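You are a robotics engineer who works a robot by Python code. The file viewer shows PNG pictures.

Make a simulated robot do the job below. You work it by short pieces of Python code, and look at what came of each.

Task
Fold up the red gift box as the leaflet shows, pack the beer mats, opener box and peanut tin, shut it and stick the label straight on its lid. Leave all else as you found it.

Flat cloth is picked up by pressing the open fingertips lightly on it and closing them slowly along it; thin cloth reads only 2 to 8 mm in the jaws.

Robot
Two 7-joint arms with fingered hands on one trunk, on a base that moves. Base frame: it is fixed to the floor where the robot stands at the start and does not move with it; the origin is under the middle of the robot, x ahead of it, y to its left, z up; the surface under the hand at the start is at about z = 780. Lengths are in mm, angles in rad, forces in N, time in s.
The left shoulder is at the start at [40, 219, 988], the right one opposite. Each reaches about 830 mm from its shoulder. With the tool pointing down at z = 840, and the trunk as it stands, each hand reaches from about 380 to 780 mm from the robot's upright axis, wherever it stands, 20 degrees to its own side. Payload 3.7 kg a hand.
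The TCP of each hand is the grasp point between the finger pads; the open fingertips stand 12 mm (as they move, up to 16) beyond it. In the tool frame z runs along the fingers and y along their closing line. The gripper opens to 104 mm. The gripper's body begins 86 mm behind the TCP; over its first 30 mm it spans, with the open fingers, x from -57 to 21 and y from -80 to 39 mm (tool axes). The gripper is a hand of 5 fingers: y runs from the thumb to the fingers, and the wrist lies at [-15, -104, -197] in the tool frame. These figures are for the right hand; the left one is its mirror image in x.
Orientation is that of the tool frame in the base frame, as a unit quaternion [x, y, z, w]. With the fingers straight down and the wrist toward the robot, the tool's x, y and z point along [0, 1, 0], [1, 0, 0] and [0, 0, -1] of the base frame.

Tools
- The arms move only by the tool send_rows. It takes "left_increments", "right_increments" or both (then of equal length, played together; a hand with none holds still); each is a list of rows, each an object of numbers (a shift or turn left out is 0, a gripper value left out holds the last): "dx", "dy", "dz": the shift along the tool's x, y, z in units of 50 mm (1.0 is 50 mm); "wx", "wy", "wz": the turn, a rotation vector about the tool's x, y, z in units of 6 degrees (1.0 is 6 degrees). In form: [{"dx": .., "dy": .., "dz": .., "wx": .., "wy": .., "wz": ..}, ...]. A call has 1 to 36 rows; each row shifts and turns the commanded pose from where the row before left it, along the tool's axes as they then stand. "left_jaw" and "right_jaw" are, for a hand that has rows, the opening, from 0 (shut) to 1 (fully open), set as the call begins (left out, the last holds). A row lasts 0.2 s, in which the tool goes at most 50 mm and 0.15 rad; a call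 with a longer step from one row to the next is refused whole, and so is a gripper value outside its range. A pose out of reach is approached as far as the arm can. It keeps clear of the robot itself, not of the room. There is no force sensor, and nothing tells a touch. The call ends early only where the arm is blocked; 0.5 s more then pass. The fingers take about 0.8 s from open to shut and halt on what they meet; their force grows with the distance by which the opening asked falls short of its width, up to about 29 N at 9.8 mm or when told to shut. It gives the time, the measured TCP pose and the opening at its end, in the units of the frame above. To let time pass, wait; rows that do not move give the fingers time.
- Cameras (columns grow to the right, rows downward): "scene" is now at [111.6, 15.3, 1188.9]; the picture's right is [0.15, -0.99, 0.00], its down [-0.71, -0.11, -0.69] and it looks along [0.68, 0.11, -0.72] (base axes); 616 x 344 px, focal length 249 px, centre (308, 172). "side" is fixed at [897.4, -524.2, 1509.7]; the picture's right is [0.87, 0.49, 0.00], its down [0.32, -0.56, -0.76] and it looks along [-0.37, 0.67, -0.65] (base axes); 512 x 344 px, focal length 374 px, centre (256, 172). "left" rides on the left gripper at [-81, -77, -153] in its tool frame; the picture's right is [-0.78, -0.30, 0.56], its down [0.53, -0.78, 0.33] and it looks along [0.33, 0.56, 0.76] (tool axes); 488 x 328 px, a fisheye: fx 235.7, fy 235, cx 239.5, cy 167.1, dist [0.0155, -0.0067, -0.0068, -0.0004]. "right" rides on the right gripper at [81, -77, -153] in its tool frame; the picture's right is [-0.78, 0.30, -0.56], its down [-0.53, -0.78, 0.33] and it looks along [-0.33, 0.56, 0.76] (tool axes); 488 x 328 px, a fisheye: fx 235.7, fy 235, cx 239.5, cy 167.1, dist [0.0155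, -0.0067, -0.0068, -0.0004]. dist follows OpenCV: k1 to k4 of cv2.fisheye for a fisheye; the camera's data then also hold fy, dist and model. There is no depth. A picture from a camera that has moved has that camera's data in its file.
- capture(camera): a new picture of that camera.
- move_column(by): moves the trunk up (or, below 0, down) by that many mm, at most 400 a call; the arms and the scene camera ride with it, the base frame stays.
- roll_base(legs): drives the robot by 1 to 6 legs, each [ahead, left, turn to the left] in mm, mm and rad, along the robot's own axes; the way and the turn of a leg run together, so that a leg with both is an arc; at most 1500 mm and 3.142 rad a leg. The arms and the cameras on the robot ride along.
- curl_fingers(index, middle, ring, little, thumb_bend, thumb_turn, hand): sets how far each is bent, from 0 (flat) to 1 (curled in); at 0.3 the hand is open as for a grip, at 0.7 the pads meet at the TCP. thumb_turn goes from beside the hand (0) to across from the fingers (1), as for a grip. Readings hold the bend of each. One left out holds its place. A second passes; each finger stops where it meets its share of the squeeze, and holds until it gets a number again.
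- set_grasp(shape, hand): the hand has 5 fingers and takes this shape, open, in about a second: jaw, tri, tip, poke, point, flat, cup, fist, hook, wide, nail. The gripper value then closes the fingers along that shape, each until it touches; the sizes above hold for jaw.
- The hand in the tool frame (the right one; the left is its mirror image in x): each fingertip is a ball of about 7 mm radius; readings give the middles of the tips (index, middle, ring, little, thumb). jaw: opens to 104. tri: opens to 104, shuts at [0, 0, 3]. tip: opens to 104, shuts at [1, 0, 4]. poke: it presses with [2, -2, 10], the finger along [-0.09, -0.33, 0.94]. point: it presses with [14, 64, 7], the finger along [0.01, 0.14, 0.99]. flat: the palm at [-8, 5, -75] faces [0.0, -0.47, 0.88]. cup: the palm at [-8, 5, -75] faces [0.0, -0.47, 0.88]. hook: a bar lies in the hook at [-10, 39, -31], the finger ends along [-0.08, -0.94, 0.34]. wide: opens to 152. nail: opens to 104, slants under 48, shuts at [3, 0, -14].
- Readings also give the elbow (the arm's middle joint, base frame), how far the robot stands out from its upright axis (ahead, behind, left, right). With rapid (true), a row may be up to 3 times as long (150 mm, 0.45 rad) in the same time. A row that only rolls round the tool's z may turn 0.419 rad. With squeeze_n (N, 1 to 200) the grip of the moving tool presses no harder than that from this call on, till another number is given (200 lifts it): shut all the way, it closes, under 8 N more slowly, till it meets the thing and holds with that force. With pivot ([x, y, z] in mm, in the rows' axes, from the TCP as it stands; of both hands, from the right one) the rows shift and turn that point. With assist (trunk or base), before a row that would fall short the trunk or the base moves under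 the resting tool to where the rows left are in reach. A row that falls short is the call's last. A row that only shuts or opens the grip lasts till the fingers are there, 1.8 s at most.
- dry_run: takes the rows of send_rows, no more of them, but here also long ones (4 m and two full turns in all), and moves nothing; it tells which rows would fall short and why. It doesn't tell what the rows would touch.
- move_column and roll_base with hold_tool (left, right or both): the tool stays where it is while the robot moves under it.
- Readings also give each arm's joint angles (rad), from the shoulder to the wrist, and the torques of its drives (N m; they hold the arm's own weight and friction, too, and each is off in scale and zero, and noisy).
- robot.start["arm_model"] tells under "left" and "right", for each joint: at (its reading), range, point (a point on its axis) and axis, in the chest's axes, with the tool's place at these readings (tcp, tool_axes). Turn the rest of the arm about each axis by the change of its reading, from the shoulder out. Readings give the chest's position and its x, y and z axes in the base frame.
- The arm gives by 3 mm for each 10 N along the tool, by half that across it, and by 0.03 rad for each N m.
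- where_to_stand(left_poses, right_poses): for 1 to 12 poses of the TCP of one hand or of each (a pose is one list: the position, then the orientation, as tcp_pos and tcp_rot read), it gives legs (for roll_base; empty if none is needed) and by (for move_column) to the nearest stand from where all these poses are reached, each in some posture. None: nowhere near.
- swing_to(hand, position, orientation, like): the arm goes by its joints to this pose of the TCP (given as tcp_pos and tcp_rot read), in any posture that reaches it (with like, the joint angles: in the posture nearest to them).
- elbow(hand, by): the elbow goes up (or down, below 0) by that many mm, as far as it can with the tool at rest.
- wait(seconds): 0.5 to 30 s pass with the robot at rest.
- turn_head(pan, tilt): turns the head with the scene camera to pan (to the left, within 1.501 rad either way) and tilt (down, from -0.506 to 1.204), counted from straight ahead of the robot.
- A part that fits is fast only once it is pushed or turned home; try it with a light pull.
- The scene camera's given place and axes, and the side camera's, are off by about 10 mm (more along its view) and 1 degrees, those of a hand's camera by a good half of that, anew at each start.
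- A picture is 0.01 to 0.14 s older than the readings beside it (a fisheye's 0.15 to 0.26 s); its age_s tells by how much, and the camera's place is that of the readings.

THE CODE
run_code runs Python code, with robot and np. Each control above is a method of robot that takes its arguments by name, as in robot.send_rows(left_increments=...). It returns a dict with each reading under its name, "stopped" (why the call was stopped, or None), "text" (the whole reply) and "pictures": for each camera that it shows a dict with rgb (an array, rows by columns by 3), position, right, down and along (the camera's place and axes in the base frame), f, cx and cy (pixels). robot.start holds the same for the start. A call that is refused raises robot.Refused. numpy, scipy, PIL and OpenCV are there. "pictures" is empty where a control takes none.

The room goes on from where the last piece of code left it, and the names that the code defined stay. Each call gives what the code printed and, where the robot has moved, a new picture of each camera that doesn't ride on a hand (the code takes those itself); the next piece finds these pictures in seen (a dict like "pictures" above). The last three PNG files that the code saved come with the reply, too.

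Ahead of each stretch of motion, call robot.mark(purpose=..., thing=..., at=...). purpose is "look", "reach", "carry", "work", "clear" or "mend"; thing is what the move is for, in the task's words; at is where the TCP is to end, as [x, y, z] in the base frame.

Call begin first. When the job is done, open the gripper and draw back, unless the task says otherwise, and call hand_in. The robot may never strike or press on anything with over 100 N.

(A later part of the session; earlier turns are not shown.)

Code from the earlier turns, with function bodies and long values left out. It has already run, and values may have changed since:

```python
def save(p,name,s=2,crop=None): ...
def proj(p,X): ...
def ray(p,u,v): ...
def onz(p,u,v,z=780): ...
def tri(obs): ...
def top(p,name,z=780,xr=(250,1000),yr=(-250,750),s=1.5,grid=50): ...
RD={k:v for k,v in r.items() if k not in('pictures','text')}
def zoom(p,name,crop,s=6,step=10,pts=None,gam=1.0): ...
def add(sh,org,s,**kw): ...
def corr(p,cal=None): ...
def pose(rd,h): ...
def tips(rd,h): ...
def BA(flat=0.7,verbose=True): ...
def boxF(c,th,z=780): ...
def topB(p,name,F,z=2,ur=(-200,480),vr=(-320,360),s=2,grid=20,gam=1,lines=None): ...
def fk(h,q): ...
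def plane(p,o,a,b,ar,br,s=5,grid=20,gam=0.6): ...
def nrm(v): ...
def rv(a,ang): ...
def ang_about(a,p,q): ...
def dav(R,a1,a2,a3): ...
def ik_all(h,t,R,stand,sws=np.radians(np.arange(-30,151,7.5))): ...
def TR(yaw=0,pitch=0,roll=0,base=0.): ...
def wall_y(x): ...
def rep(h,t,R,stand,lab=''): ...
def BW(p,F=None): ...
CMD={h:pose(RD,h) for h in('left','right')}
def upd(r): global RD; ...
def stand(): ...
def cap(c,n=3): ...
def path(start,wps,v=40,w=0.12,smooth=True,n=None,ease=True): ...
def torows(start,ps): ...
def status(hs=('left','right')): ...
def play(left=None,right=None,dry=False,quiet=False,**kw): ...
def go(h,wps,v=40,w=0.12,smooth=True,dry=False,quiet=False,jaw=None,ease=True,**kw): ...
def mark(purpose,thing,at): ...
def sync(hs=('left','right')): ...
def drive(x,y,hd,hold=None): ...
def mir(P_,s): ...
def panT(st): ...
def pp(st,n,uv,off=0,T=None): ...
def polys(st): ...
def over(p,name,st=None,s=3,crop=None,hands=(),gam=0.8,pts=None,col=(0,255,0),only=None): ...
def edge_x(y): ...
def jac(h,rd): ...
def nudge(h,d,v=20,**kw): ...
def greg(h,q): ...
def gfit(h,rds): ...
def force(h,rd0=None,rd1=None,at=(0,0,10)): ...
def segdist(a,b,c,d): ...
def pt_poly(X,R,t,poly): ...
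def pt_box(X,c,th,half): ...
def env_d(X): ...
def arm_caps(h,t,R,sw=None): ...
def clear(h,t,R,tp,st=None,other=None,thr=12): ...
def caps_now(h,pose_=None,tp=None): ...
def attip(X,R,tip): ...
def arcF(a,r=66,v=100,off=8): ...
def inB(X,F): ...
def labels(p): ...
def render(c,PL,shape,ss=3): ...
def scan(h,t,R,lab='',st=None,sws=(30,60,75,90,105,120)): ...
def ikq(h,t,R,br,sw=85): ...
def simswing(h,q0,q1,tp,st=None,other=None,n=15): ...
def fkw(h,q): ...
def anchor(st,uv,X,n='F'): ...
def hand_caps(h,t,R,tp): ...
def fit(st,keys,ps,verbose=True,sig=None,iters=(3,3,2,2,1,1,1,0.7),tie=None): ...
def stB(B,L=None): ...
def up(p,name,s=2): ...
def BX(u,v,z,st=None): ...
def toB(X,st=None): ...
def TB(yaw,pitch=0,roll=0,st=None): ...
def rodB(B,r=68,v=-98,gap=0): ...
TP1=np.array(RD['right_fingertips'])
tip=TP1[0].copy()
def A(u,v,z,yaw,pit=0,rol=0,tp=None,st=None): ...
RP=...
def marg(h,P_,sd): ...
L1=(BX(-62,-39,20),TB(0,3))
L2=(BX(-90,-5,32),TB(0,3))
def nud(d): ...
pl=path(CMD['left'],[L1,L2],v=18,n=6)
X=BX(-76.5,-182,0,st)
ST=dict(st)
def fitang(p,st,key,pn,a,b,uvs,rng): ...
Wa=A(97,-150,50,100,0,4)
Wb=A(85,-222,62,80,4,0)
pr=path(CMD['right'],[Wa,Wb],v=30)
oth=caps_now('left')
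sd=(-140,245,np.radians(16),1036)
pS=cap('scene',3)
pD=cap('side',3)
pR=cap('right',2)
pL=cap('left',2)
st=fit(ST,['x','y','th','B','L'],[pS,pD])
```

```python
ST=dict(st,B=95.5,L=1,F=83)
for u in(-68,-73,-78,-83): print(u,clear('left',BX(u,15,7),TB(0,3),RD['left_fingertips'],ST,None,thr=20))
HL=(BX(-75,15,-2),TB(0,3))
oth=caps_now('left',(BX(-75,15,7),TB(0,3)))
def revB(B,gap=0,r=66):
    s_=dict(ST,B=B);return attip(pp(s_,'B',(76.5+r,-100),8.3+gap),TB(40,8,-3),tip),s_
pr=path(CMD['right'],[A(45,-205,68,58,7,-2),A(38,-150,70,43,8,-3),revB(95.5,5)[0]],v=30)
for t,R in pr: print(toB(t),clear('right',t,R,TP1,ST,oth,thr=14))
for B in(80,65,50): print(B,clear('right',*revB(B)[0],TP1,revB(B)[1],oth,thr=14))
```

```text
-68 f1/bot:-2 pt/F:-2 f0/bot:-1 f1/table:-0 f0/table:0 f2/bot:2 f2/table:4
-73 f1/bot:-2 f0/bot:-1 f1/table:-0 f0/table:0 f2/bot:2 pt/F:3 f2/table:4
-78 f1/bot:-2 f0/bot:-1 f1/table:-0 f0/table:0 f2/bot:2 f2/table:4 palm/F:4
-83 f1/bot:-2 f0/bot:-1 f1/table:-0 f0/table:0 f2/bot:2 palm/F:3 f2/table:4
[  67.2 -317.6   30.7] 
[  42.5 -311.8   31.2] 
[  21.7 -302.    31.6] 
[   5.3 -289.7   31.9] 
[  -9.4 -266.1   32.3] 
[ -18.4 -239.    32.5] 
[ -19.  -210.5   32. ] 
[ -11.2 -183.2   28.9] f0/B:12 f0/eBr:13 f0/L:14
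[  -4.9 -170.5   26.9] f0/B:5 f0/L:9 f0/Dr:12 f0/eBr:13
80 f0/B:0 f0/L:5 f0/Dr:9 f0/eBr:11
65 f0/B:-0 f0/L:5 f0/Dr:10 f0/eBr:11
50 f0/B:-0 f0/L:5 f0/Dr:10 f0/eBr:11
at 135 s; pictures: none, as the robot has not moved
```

```python
HL=(BX(-77,15,-2),TB(0,3))
refL=RD
pl=path(CMD['left'],[(BX(-78,12,20),TB(0,3)),HL],v=8,n=len(pr))
mark('mend','red gift box back wall',revB(52)[0][0])
r=play(left=pl,right=pr);print(force('left',refL))
r=go('right',[revB(B)[0] for B in(90,80,70,60,52)],v=14)
q1=cap('side',1);q2=cap('scene',1);print(RD['right_fingertips'][0])
r=go('right',[revB(B)[0] for B in(62,75,88)]+[revB(97,6)[0]],v=16)
s1=fit(dict(ST,B=55,L=-1),['B','L','x','th'],[q1,q2])
pS=cap('scene',3);pD=cap('side',3);pR=cap('right',2);pL=cap('left',2)
st=fit(dict(ST,B=88),['x','y','th','B','L'],[pS,pD])
over(pS,'s.png',st,4,(200,40,460,270));over(pL,'l.png',st,2);over(pR,'r.png',st,2)
```

```text
left [326.2 522.1 788.5] err [-0.8  1.   9. ] [-0.2 -1.9  0.1] w 103.1 elbow [-15.8, 709.2, 896.7] q [0.915, 0.7, -0.934, 1.929, 0.682, -1.325, 0.716] tau [6.26, 3.88, 1.03, -0.52, 0.06, -0.7, 0.0]
right [401.1 337.4 810.9] err [-0.   1.   2.5] [0.4 0.2 0. ] w 45.8 elbow [263.1, -39.8, 1024.4] q [1.52, 0.62, -1.66, 1.826, 0.824, -0.991, 1.007] tau [15.1, 0.27, 7.95, 0.56, -0.62, 0.39, 0.17]
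t 137.9 wallgap 141 chest [-142.4, 245.6, 1038.0]
[-1.3 -0.9 13.4]
right [455.3 340.  802.8] err [0.5 3.  1.7] [0.2 0.  0.3] w 47.7 elbow [265.6, -27.8, 1019.9] q [1.504, 0.576, -1.649, 1.602, 0.918, -0.876, 0.831] tau [16.19, 0.06, 7.84, -0.37, -0.7, 0.44, 0.23]
t 139.4 wallgap 142 chest [-139.8, 244.1, 1039.0]
[11.2, 97.8, -26.8]
right [399.2 339.  809.2] err [0.7 2.7 1.4] [0.2 0.3 0. ] w 46.3 elbow [264.9, -40.6, 1024.5] q [1.525, 0.62, -1.66, 1.838, 0.822, -1.002, 1.016] tau [15.82, 0.31, 7.97, 0.74, -0.52, 0.32, 0.16]
t 140.9 wallgap 142 chest [-138.9, 244.0, 1036.8]
{'B': 55.0, 'L': 2.7, 'x': 407.9, 'th': 1.3}
{'x': 408.7, 'y': 508.0, 'th': 1.2, 'B': 69.8, 'L': -1.2}
at 141 s; pictures: scene, side, s.png, l.png, r.png
```

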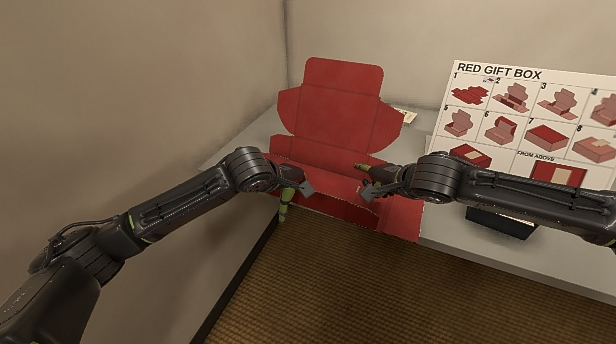

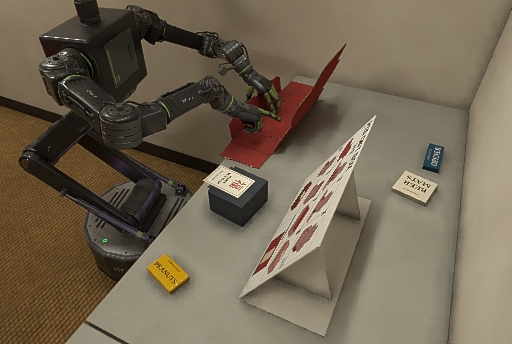

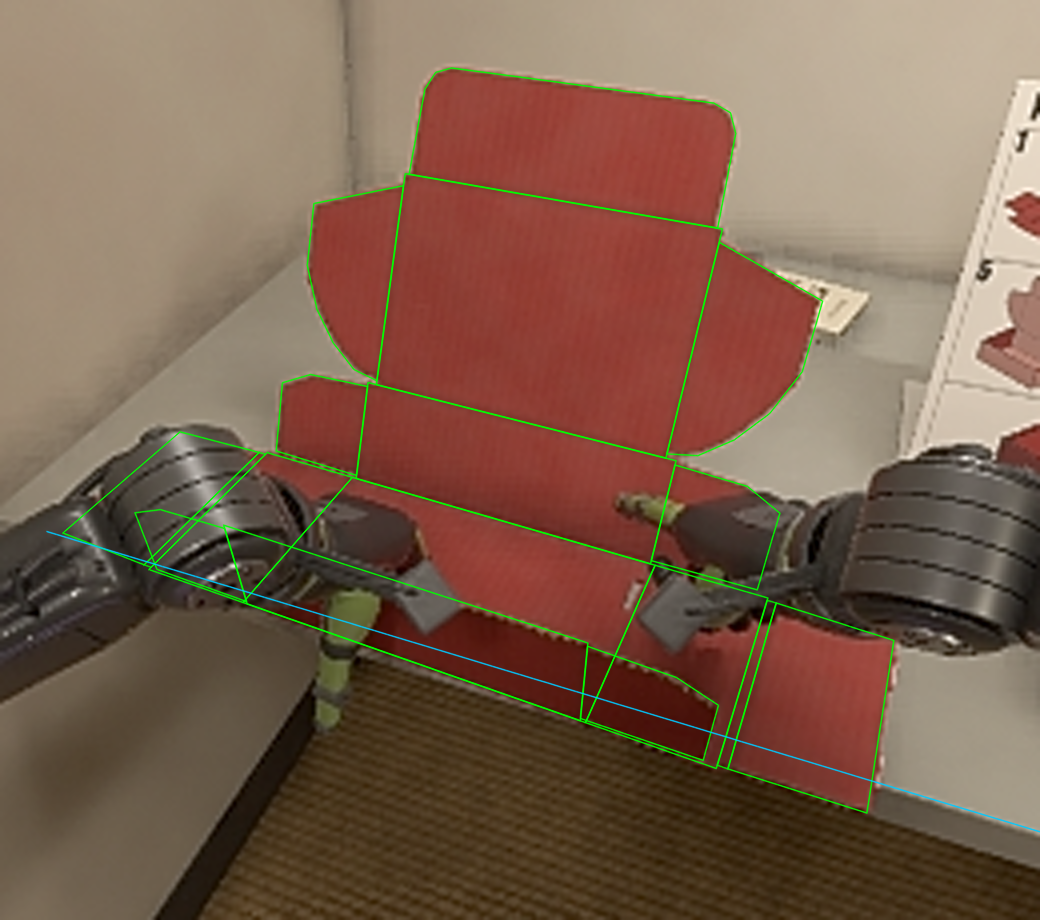

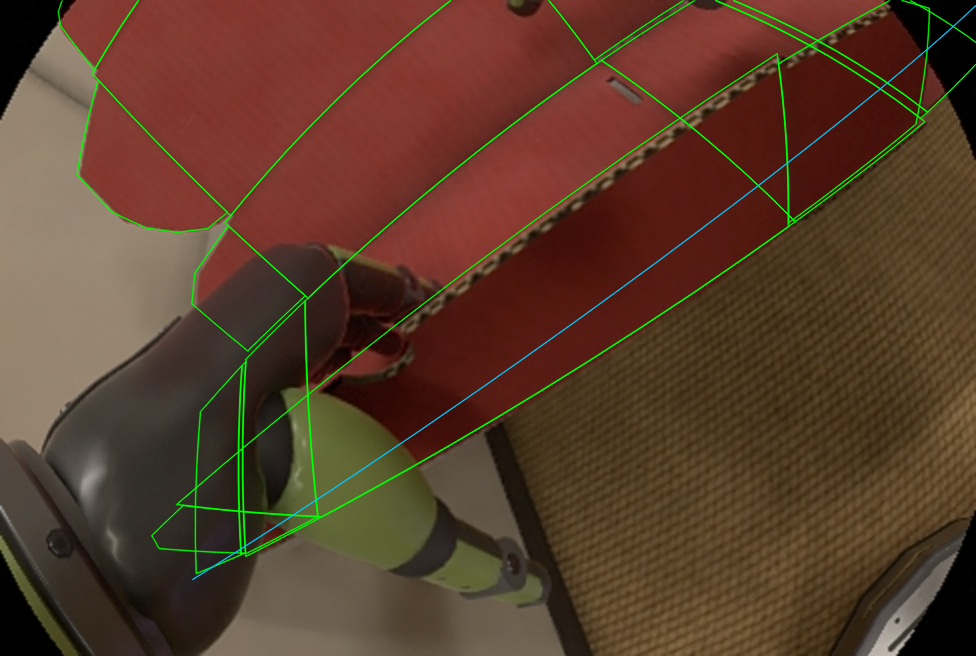

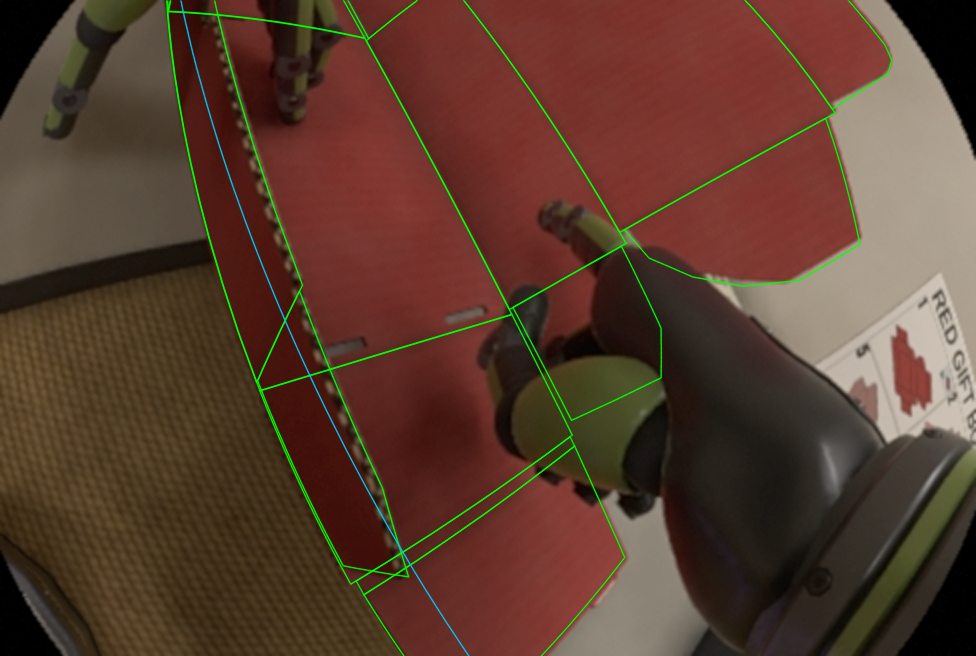

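```python
ST=dict(st,B=69.5,L=-0.5,F=83)
def rodB(B,r=68,v=-100,gap=0):
    s_=dict(ST,B=B);X=pp(s_,'B',(76.5+r,v),-(8.3+gap))
    return attip(X,TB(np.interp(B,[70,100,130],[102,101,101]),5,np.interp(B,[70,100,130],[17,0,0])),tip),s_
for sd in[(-85,235,np.radians(22),1036),(-70,240,np.radians(22),1036)]:
    rep('right',*rodB(69.5,gap=4)[0],sd);rep('left',*CMD['left'],sd)
print(clear('right',*rodB(69.5,gap=0)[0],TP1,ST,None,thr=14))
Wb=A(95,-215,62,80,4,3)
pr=path(CMD['right'],[A(62,-165,66,52,7,-1),Wb],v=30)
oth=caps_now('left')
for t,R in pr: print(toB(t),clear('right',t,R,TP1,ST,oth,thr=14))
pr2=path(Wb,[A(122,-200,60,97,5,13),A(120,-150,60,102,5,17),rodB(69.5,gap=4)[0]],v=30)
for t,R in pr2: print(toB(t),clear('right',t,R,TP1,ST,oth,thr=14))
```

```text
r wristloc [ 666. -289.  -56.] d=634  NONE
           l wristloc [388. 167. -65.] d=359  sw -22..135 best 53 m=0.49 q=[ 0.8  0.6 -0.8  2.   0.6 -1.4  0.6] wallgap 113..459
           r wristloc [ 650. -288.  -56.] d=618  NONE
           l wristloc [372. 168. -65.] d=344  sw -22..135 best 45 m=0.43 q=[ 0.6  0.5 -0.6  2.1  0.6 -1.5  0.5] wallgap 106..459
f0/B:0 f0/L:1 p0/Dr:1 f0/Dr:1 f0/eBr:5 ft/eBr:6 palm/Dr:7
[ -10.1 -185.6   27.1] 
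[  -1.3 -213.5   28.6] 
[  10.8 -240.1   29.6] 
[  25.  -260.9   29.7] 
[  40.6 -278.8   29.7] 
[  58.4 -294.2   29.8] f0/eBr:14
[  78.3 -306.1   29.8] 
[  88.9 -310.5   29.8] 
[ 100.5 -310.2   28.6] 
[ 120.5 -306.6   26.6] 
[ 133.9 -299.6   25.2] 
[ 139.2 -285.2   24.7] 
[ 141.1 -258.4   24.7] f0/eBr:12
[ 141.3 -231.5   24.5] f0/eBr:11
[ 136.9 -205.1   24.2] f0/B:7 f0/eBr:8 p0/Dr:8 f0/Dr:9 f0/L:9
[ 133.5 -192.1   24. ] f0/B:4 f0/L:5 p0/Dr:5 f0/Dr:5 f0/eBr:8 ft/eBr:9 palm/Dr:11
at 141 s; pictures: none, as the robot has not moved
```

```python
sd=(-45,248,np.radians(23),1036);rep('right',*rodB(69.5,gap=4)[0],sd);rep('right',*Wb,sd);rep('left',*CMD['left'],sd)
mark('mend','red gift box back wall',Wb[0])
r=play(right=pr)
keepL=CMD['left']
r=drive(-45,248,23,hold='both')
print(CMD['left'][0],keepL[0],force('left',refL))
pr2=path(CMD['right'],[A(122,-200,60,97,5,13),A(120,-150,60,102,5,17),rodB(69.5,gap=4)[0]],v=30)
play(right=pr2,dry=True)
pS=cap('scene',3);pD=cap('side',3)
st=fit(ST,['x','y','th','B','L'],[pS,pD])
```

```text
r wristloc [ 619. -297.  -56.] d=588  sw -15..120 best 90 m=0.53 q=[ 1.5  0.5 -1.6  0.7  2.3 -1.4 -1.1] 
           r wristloc [ 445. -373.  -36.] d=436  sw 7..150 best 75 m=0.83 q=[ 1.   1.1 -1.   1.7  1.8 -1.1 -0.6] 
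           l wristloc [349. 164. -65.] d=322  sw -22..135 best 38 m=0.35 q=[ 0.5  0.5 -0.6  2.2  0.5 -1.6  0.4] wallgap 96..460
right [505.  201.1 811.9] err [1.  1.7 0.6] [ 0.1 -0.2 -0. ] w 46.3 elbow [255.4, -67.6, 1012.4] q [1.435, 0.703, -1.457, 1.019, 2.07, -1.105, -0.956] tau [17.05, 1.1, 6.91, 0.67, 0.78, 0.37, 0.15]
t 143.7 wallgap 141 chest [-140.2, 244.0, 1044.1]
left [327.6 523.4 788.3] err [0.6 2.3 8.8] [ 0.3 -2.   0.8] w 103.5 elbow [0.7, 724.9, 890.4] q [0.82, 0.74, -0.967, 2.187, 0.616, -1.382, 0.791] tau [4.57, 2.43, -0.2, 0.64, 1.07, -0.74, -0.01]
right [502.7 200.7 811.2] err [-1.3  1.3 -0.1] [ 0.1  0.1 -0.1] w 46.3 elbow [315.9, -142.1, 1022.3] q [1.377, 1.159, -1.475, 1.689, 1.932, -0.906, -0.637] tau [11.5, 1.16, 7.86, 0.4, 0.66, 0.52, 0.14]
t 146.1 wallgap 126 chest [-45.7, 249.3, 1048.2]
[-45.9, 247.1, 0.4] (-45.7, 249.3, np.float64(0.3997447729131604), 1048.2)
[327.00119498 521.07556313 779.5       ] [327.00119498 521.07556313 779.5       ] [ 1.8  2.1 13.8]
every row is in reach
right fingertips at the last pose, as now bent (base frame): [[522.0, 411.0, 842.0], [569.0, 307.0, 839.0], [584.0, 307.0, 840.0], [601.0, 311.0, 841.0], [534.0, 351.0, 846.0]]
{'x': 407.6, 'y': 507.3, 'th': 1.3, 'B': 68.2, 'L': 1.1}
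at 146 s; pictures: scene, side
```

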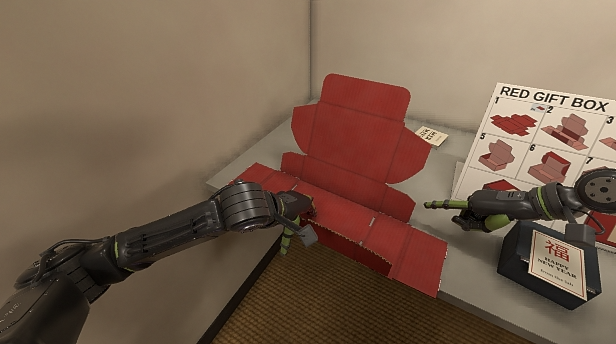

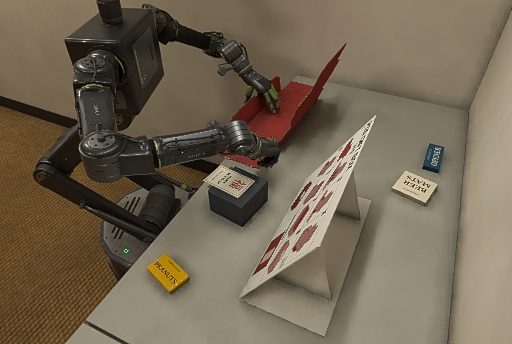

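```python
ST=dict(st,F=83)
pr2=path(CMD['right'],[A(124,-200,60,97,5,13),A(122,-150,60,102,5,17),rodB(68.5,gap=4)[0]],v=30)
pr2+=path(pr2[-1],[rodB(B)[0] for B in(74,84,95,107)],v=14,w=0.07)
mark('mend','red gift box back wall',pr2[-1][0])
r=play(right=pr2)
q1=cap('side',1);q2=cap('scene',1);print(RD['right_fingertips'][0])
r=go('right',[rodB(B)[0] for B in(96,85,72)],v=16,w=0.08)
s1=fit(dict(ST,B=104),['B','L','x','th'],[q1,q2])
pS=cap('scene',3);pD=cap('side',3);pR=cap('right',2)
st=fit(dict(ST,B=78),['x','y','th','B','L'],[pS,pD])
over(pS,'s.png',st,4,(200,40,460,300));over(pR,'r.png',st,2)
```

```text
right [505.3 319.7 817.2] err [-1.3  0.6  1.5] [-0.1  0.3 -0.1] w 47.3 elbow [375.2, -36.0, 1011.0] q [1.424, 0.775, -1.466, 1.407, 2.026, -1.051, -0.915] tau [15.76, 0.61, 7.97, 0.78, 0.89, 0.34, 0.09]
t 149.5 wallgap 124 chest [-45.1, 249.7, 1044.3]
[11.7, 96.9, -25.8]
right [537.4 321.1 809.9] err [-2.2  2.7  1.7] [ 0.4 -0.2 -0.1] w 46.7 elbow [391.7, 43.2, 997.2] q [1.424, 0.518, -1.419, 0.82, 2.197, -1.424, -1.072] tau [18.68, 0.6, 5.96, 1.18, 0.93, 0.14, 0.18]
t 151.1 wallgap 126 chest [-45.0, 249.0, 1037.1]
{'B': 89.4, 'L': 0.4, 'x': 394.1, 'th': -4.4}
{'x': 393.9, 'y': 506.9, 'th': -4.2, 'B': 79.5, 'L': 2.3}
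at 151 s; pictures: scene, side, s.png, r.png
```

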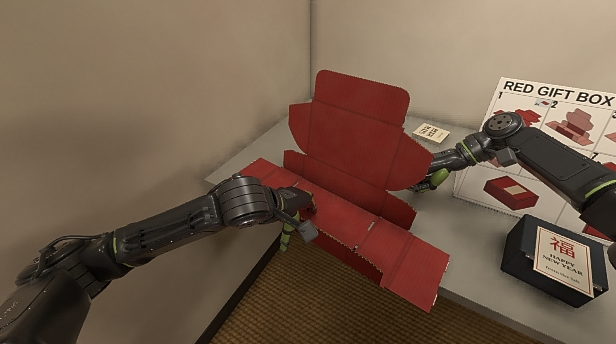

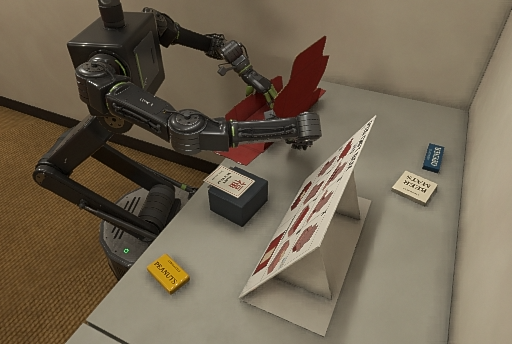

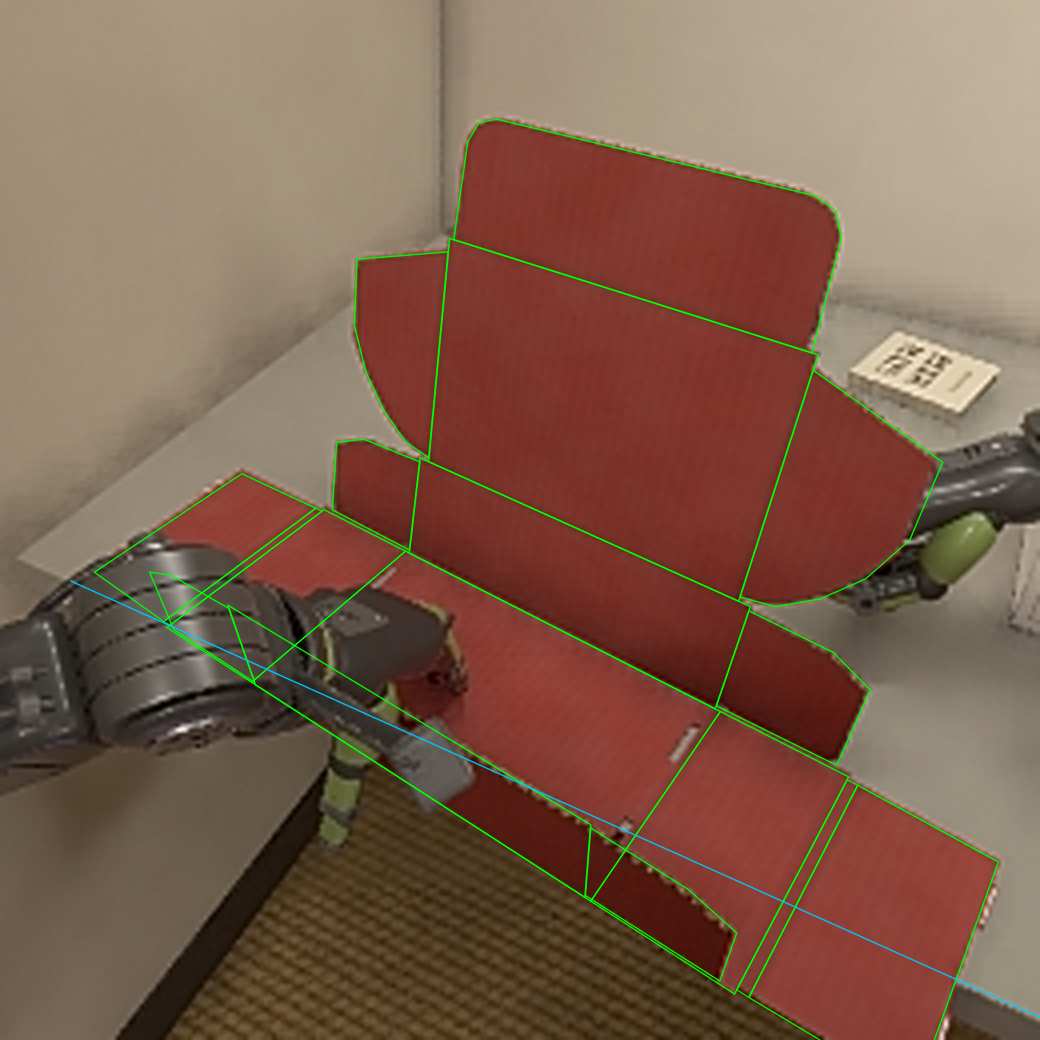

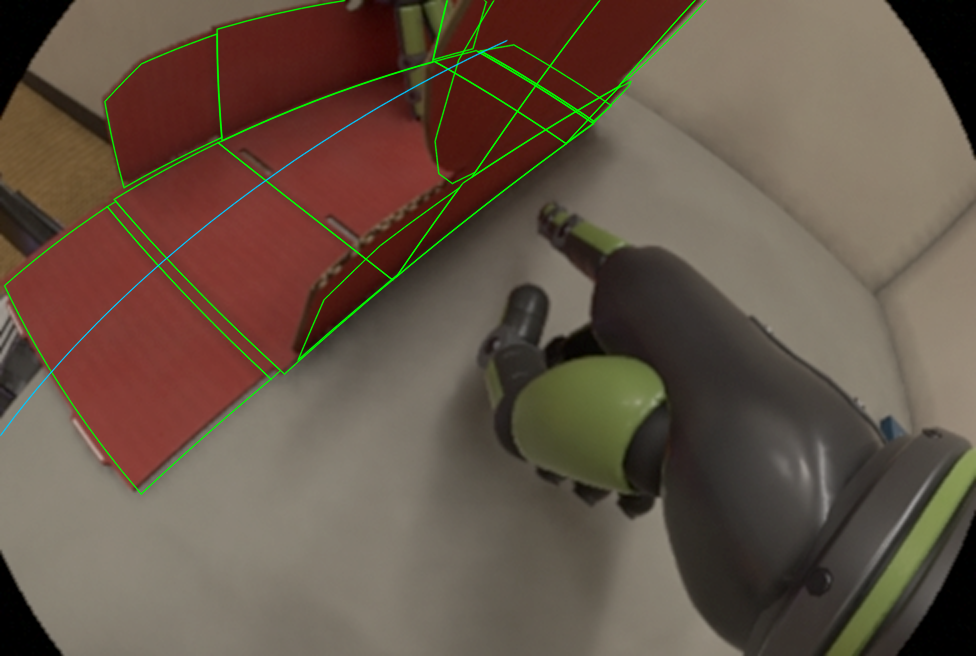

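```python
status();print(RD['left_fingertips'],force('left',refL))
pL=cap('left',2)
st=fit(st,['x','y','th','B','L'],[pS,pD,pR]);
ST=dict(st)
print(toB(tips(RD,'left')));print(clear('left',*pose(RD,'left'),RD['left_fingertips'],ST,None,thr=15))
over(pL,'l.png',ST,2);over(pR,'r.png',ST,2)
def earB(e,gap=0,d=58,h=34,B=None):
    s_=dict(ST,eBr=e,B=B or ST['B']);X=pp(s_,'eBr',(76.5+h,-117-d),-(8.3+gap))
    return attip(X,TB(np.interp(e,[0,40,122],[102,95,85]),np.interp(e,[0,122],[3,2]),np.interp(e,[0,40],[6,0])),tip),s_
oth=caps_now('left',pose(RD,'left'))
for e in(0,15,30,45,60,80,100,122):
    P_,s_=earB(e);print(e,toB(P_[0]),clear('right',*P_,TP1,s_,oth,thr=14))
print(clear('left',*pose(RD,'left'),RD['left_fingertips'],s_,None,thr=40))
```

```text
left [327.8 523.8 788.2] err [0.8 2.7 8.7] [ 0.2 -2.1  0.5] w 103.5 elbow [3.5, 725.5, 884.5] q [0.846, 0.738, -0.953, 2.201, 0.644, -1.414, 0.792] tau [10.43, 3.05, 4.77, 2.5, -0.61, 0.49, -0.02]
right [537.4 321.1 809.9] err [-2.2  2.7  1.7] [ 0.4 -0.2 -0.1] w 46.7 elbow [391.7, 43.2, 997.2] q [1.424, 0.518, -1.419, 0.82, 2.197, -1.424, -1.072] tau [18.68, 0.6, 5.96, 1.18, 0.93, 0.14, 0.18]
t 151.1 wallgap 126 chest [-45.0, 249.0, 1037.1]
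[[-6.6, 56.9, 3.0], [11.1, 59.4, 4.0], [28.0, 59.8, 0.0], [42.6, 56.3, -18.1], [0.0, -60.0, 2.4]] [ 0.3 -0.1  0.2]
{'x': 392.5, 'y': 506.2, 'th': -4.3, 'B': 80.0, 'L': 1.3}
[[  -8.5   11.5    8.8]
 [  -7.6   29.4    8. ]
 [  -9.2   46.2   12.1]
 [ -15.7   60.2   29.9]
 [-125.1    7.    -1. ]]
pt/F:-2 f1/bot:-0 f0/bot:0 f1/table:2 f0/table:2 f2/bot:4 f2/table:6
0 [ 119.3 -266.7    1. ] f0/eBr:0 p0/eBr:8
15 [ 101.3 -267.9    4.2] f0/eBr:0 p0/eBr:10
30 [  83.6 -265.2    7.4] f0/eBr:0 p0/eBr:14
45 [  67.4 -258.5   10.2] f0/eBr:-0
60 [  53.6 -248.5   12.3] f0/eBr:-0
80 [  40.  -231.2   14.3] f0/eBr:0
100 [  33.1 -211.6   15. ] f0/eBr:-0
122 [  33.5 -190.2   14.5] f0/eBr:-0 palm/Dr:10
pt/F:-2 f1/bot:-0 f0/bot:0 f1/table:2 f0/table:2 f2/bot:4 f2/table:6
at 151 s; pictures: l.png, r.png
```

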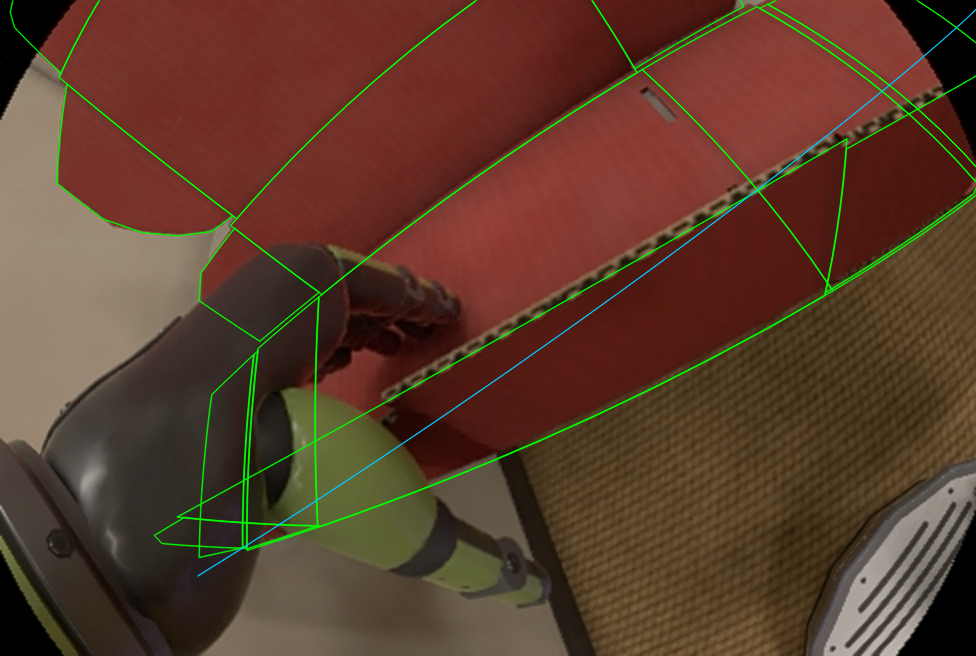

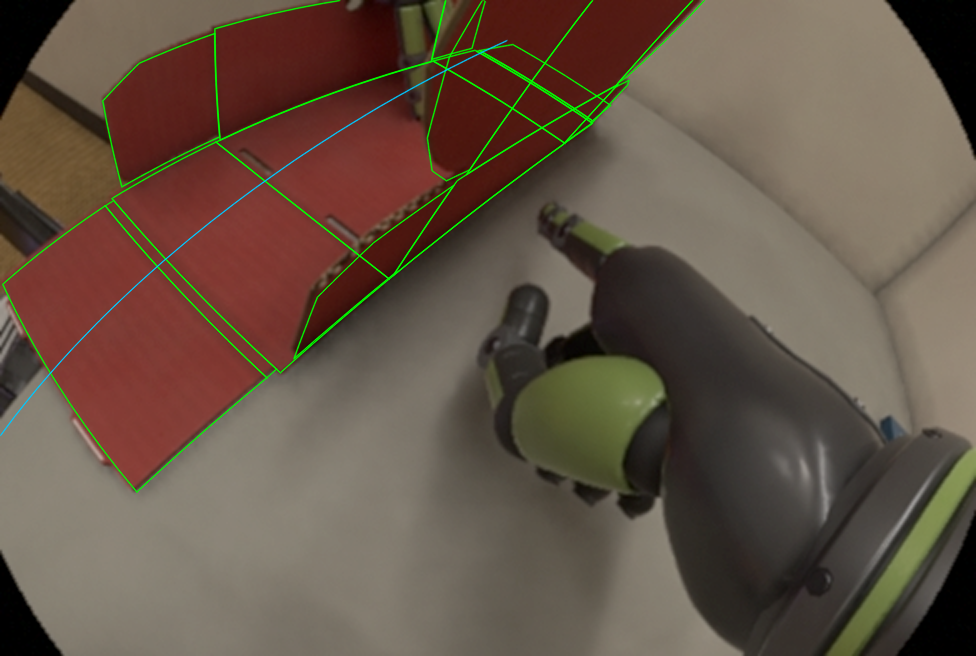

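```python
_drive=drive
def drive(x,y,hd,hold=None):
    r=_drive(x,y,hd,hold);sync();return r
sync();refL=RD
HL=(BX(-75,10,-2.5),TB(0,3))
pr=path(CMD['right'],[earB(0,4)[0]],v=22)
pl=path(CMD['left'],[(BX(-74,10,12),TB(0,2)),HL],v=5,n=len(pr))
mark('reach','red gift box back right ear',pr[-1][0])
r=play(left=pl,right=pr);print(force('left',refL),toB(tips(RD,'left'))[:3],toB(tips(RD,'right'))[0])
pS=cap('scene',3);pD=cap('side',3);pR=cap('right',2)
st=fit(ST,['x','y','th','B','L'],[pS,pD]);over(pR,'r.png',st,2)
```

```text
left [319.  522.3 788.4] err [0.5 0.4 9.4] [ 0.2 -2.2  0.1] w 103.6 elbow [-10.3, 733.5, 887.1] q [0.834, 0.78, -0.941, 2.211, 0.709, -1.342, 0.703] tau [4.71, 3.52, -0.07, -0.39, 0.52, -0.57, -0.04]
right [498.2 228.9 781.2] err [ 3.  -2.1 -0.6] [-0.1  0.2  0.1] w 46.7 elbow [346.2, -92.8, 996.3] q [1.346, 0.967, -1.45, 1.457, 2.079, -1.121, -0.953] tau [13.49, 0.92, 7.85, 0.65, 0.87, 0.23, 0.11]
t 153.6 wallgap 117 chest [-46.5, 248.1, 1037.1]
[-2.   1.3 15.4] [[-17.5   4.    9. ]
 [-15.   21.7   8.3]
 [-15.   38.6  12.5]] [  98.5 -177.    31.1]
{'x': 394.6, 'y': 507.4, 'th': -4.3, 'B': 80.4, 'L': 1.1}
at 154 s; pictures: scene, side, r.png
```

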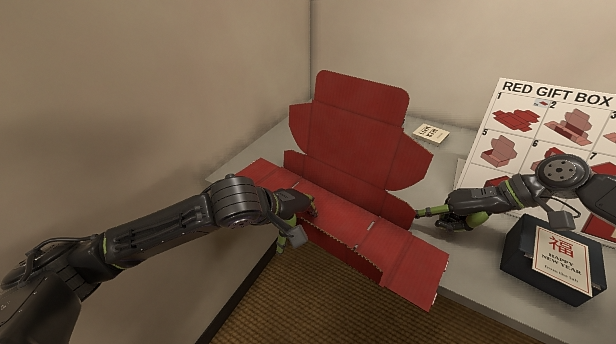

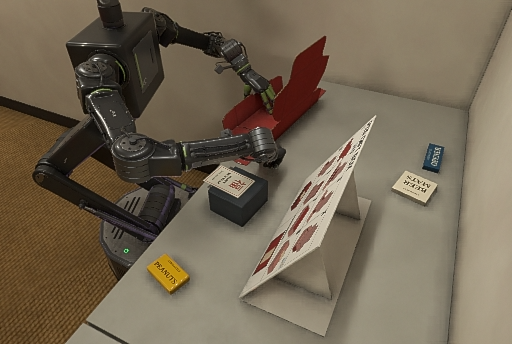

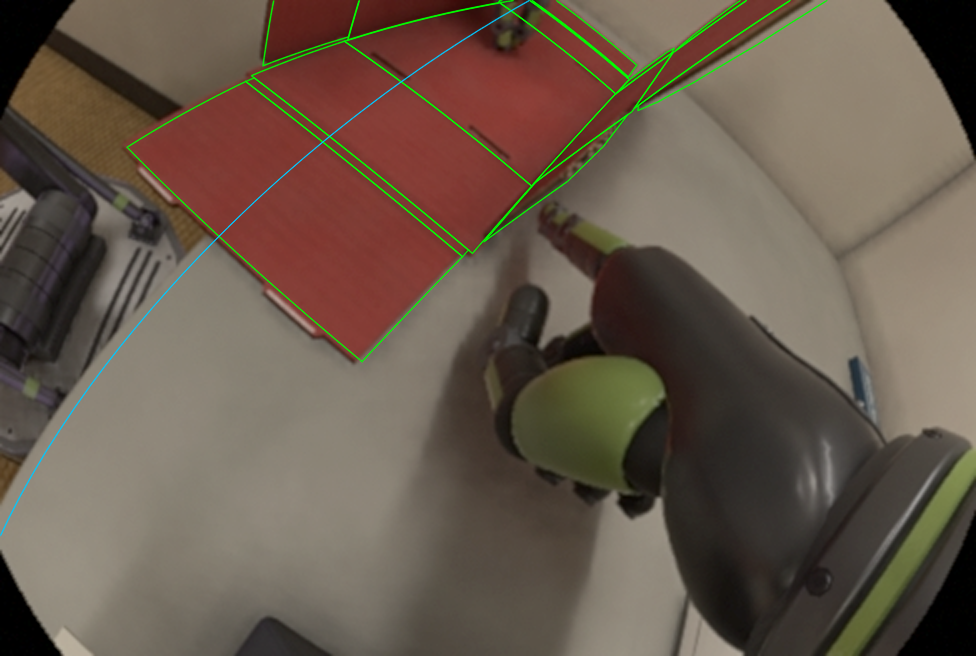

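```python
ST=dict(st,x=393.7,y=506.8)
CMD['right']=(CMD['right'][0]+[2,-1.5,0],CMD['right'][1])
wps=[earB(e)[0] for e in(5,20,35,50,65,80,95,110,122)]
mark('work','red gift box back right ear',wps[-1][0])
r=go('right',wps,v=18,w=0.08)
q1=cap('right',1);q2=cap('scene',1);print(toB(tips(RD,'right'))[0])
r=go('right',[earB(105)[0],earB(90)[0],earB(75,6)[0]],v=20)
pS=cap('scene',3);pD=cap('side',3);pR=cap('right',2)
st=fit(dict(ST,eBr=80),['x','y','th','B','L'],[pS,pD])
a=over(q1,None,dict(st,eBr=122),2,(100,0,400,200));b=over(pR,None,dict(st,eBr=80),2,(100,0,400,200));save(np.hstack([a,b]),'r.png',1)
over(pS,'s.png',st,5,(260,130,470,320))
```

```text
right [413.2 314.4 794.9] err [ 0.7 -0.3 -0.8] [-0.2  0.1  0. ] w 51.5 elbow [356.1, -82.2, 1010.4] q [1.449, 0.942, -1.58, 1.991, 1.428, -0.826, 0.058] tau [12.88, 0.14, 7.89, 0.65, 0.1, 0.9, 0.12]
t 155.9 wallgap 117 chest [-47.8, 248.6, 1035.4]
[ 22.2 -88.7  48.7]
right [419.6 261.4 795.5] err [ 0.1 -1.1  0.7] [ 0.   0.2 -0.1] w 46.7 elbow [331.3, -127.0, 1014.1] q [1.442, 1.098, -1.578, 1.995, 1.649, -0.815, -0.284] tau [11.7, -0.04, 7.54, 0.83, 0.27, 0.77, 0.18]
t 157.9 wallgap 117 chest [-45.9, 248.2, 1035.9]
{'x': 399.5, 'y': 507.1, 'th': -3.0, 'B': 67.8, 'L': 0.8}
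at 158 s; pictures: scene, side, r.png, s.png
```

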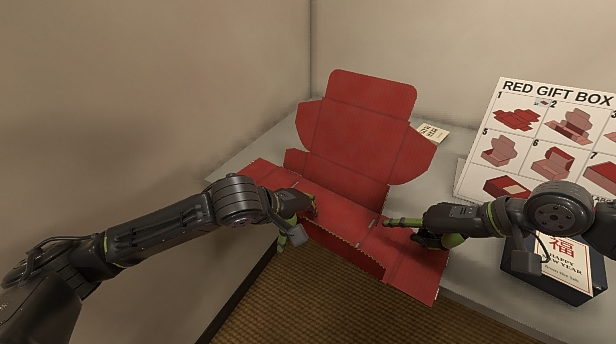

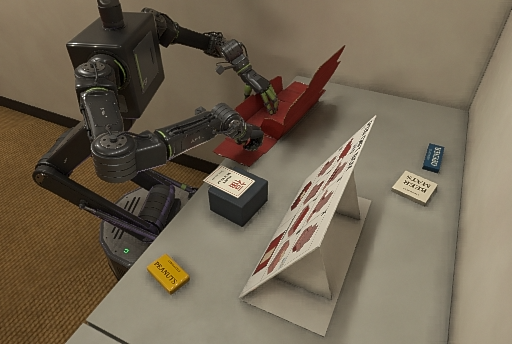

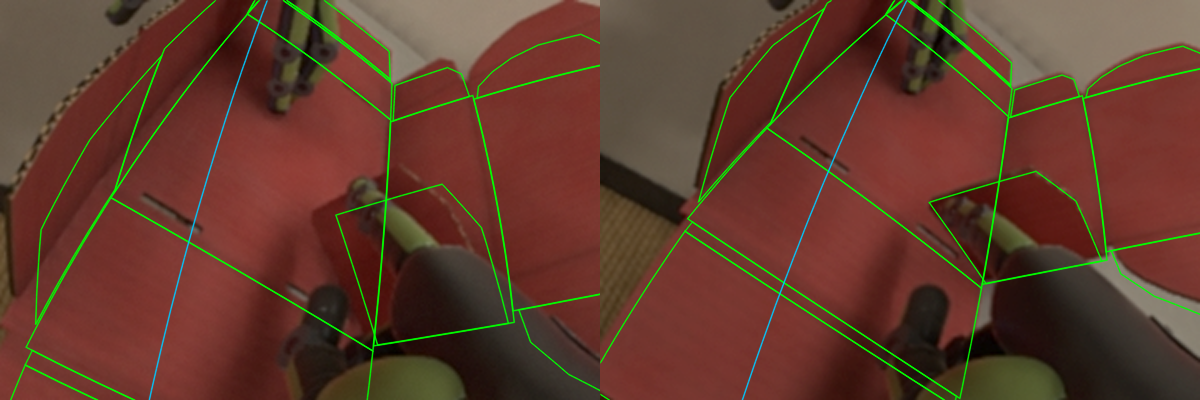

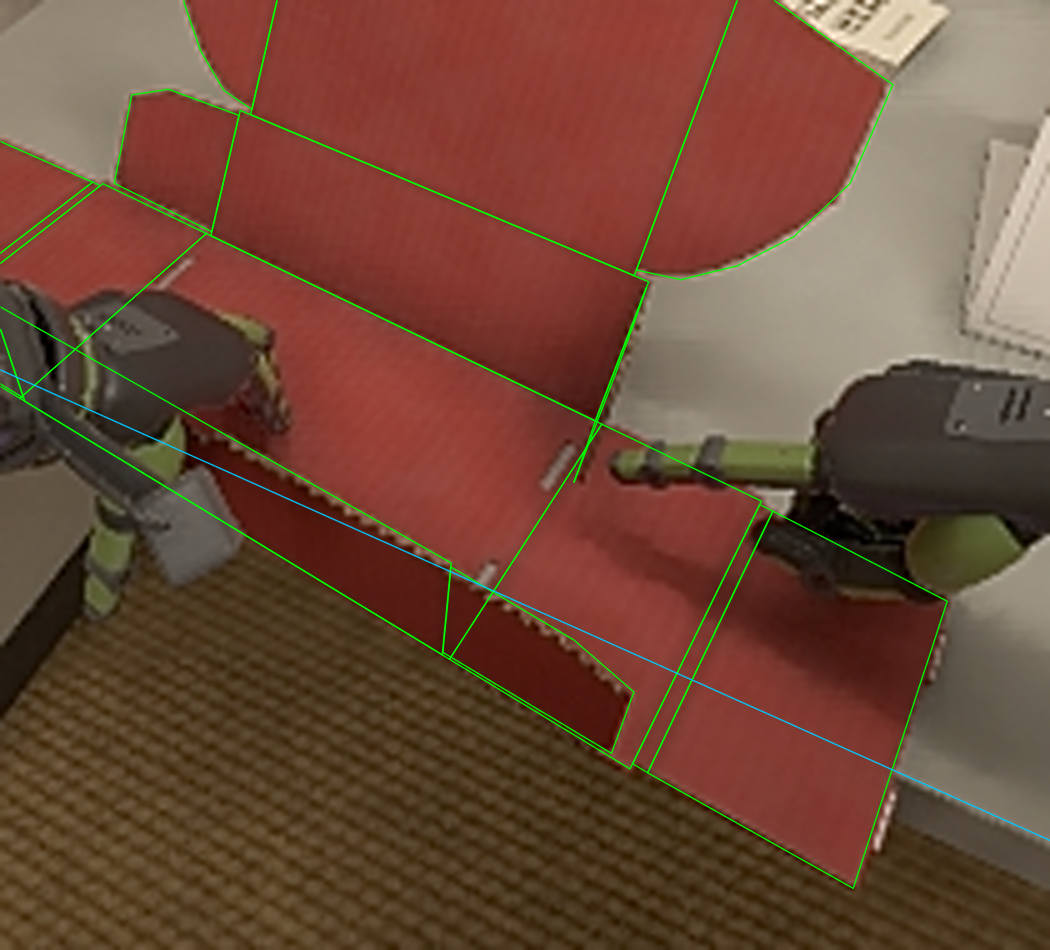

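```python
status();print(tips(RD,'left')[:3],force('left',refL))
ST=dict(st,eBr=80,F=83)
oth=caps_now('left',pose(RD,'left'))
# finger pad across the ear's top edge, 42 mm from its hinge
def earTop(B,up=0,yaw=72,pit=28):
    s_=dict(ST,B=B);X=pp(s_,'eBr',(148.2,-117-42),0);R=TB(yaw,pit,0)
    fd=nrm(R@np.array([0,19.7,19.0]))
    return attip(X+fd*9+[0,0,8.0+up],R,tip),s_
for yaw in(60,72,85):
  for B in(68,80,92):
    P_,s_=earTop(B,yaw=yaw);print(yaw,B,toB(P_[0]+P_[1]@tip),clear('right',*P_,TP1,s_,oth,thr=14))
rep('right',*earTop(80)[0],stand())
```

```text
left [321.9 521.8 788.8] err [ 3.4 -0.1  9.8] [ 0.1 -2.1 -0. ] w 103.6 elbow [-8.7, 733.1, 885.8] q [0.841, 0.778, -0.946, 2.206, 0.714, -1.339, 0.702] tau [4.75, 4.07, -0.12, 0.92, 1.13, -1.26, -0.06]
right [419.6 261.4 795.5] err [ 0.1 -1.1  0.7] [ 0.   0.2 -0.1] w 46.7 elbow [331.3, -127.0, 1014.1] q [1.442, 1.098, -1.578, 1.995, 1.649, -0.815, -0.284] tau [11.7, -0.04, 7.54, 0.83, 0.27, 0.77, 0.18]
t 157.9 wallgap 117 chest [-45.9, 248.2, 1035.9]
[[378.17265012 510.87254945 790.83707472]
 [384.92696751 527.60321239 791.60786272]
 [383.42091491 545.15638894 794.24941503]] [ 4.9  0.6 11.9]
60 68 [  69.3 -116.8   87.5] f0/eBr:0
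60 80 [  52.5 -116.8   83.3] f0/eBr:-0
60 92 [  37.  -116.8   75.7] f0/eBr:-1
72 68 [  67.7 -116.1   87.5] f0/eBr:-0
72 80 [  50.9 -116.1   83.3] f0/eBr:-0
72 92 [  35.3 -116.1   75.7] f0/eBr:-0
85 68 [  65.8 -115.7   87.5] f0/eBr:-0
85 80 [  49.  -115.7   83.3] f0/eBr:0 wrist/disp:13
85 92 [  33.4 -115.7   75.7] f0/eBr:-0 wrist/disp:6 fore/disp:12
           r wristloc [ 347. -267. -114.] d=332  sw -30..142 best 0 m=0.39 q=[ 0.2  0.   0.1  2.1  0.8 -1.5 -0.6]
at 158 s; pictures: none, as the robot has not moved
```

```python
eT=lambda B,up=0:earTop(B,up,yaw=66,pit=22)[0]
w1=A(48,-146,82,76,12,0);w2=A(64,-132,100,68,20,0)
pr=path(CMD['right'],[w1,w2,eT(68,4)],v=20,w=0.1)
for t,R in pr: print(toB(t+R@tip),clear('right',t,R,TP1,ST,oth,thr=14))
pr+=path(pr[-1],[eT(74),eT(82,-1),eT(92,-3)],v=8)
mark('mend','red gift box back wall',pr[-1][0])
r=play(right=pr);print(toB(tips(RD,'right'))[0])
pS=cap('scene',2);pD=cap('side',2);pR=cap('right',2)
st=fit(dict(ST,B=88),['x','y','th','B','L'],[pS,pD])
over(pR,'r.png',st,2);over(pS,'s.png',st,5,(260,130,470,320))
```

```text
[  25.7 -147.3   50.5] f0/eBr:10
[  34.9 -147.1   65.6] f0/eBr:10
[  44.3 -146.3   78. ] f0/eBr:10
[  52.9 -143.8   88.3] f0/eBr:9
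[  61.2 -135.4   97.4] f0/eBr:8
[  66.8 -123.    96.1] f0/eBr:5
[  68.4 -116.7   90.6] f0/eBr:3
right [402.5 310.3 793.2] err [-1.4 -0.9 -0.7] [ 0.  -0.2 -0.1] w 45.6 elbow [312.9, -138.4, 971.4] q [1.107, 1.124, -1.428, 2.272, 0.546, -0.621, 0.833] tau [8.26, 2.27, 6.05, 1.47, -0.34, 0.12, 0.19]
t 161.0 wallgap 117 chest [-46.1, 248.0, 1035.9]
[  34.1 -119.    68.4]
{'x': 398.1, 'y': 507.3, 'th': -2.9, 'B': 89.1, 'L': 1.9}
at 161 s; pictures: scene, side, r.png, s.png
```

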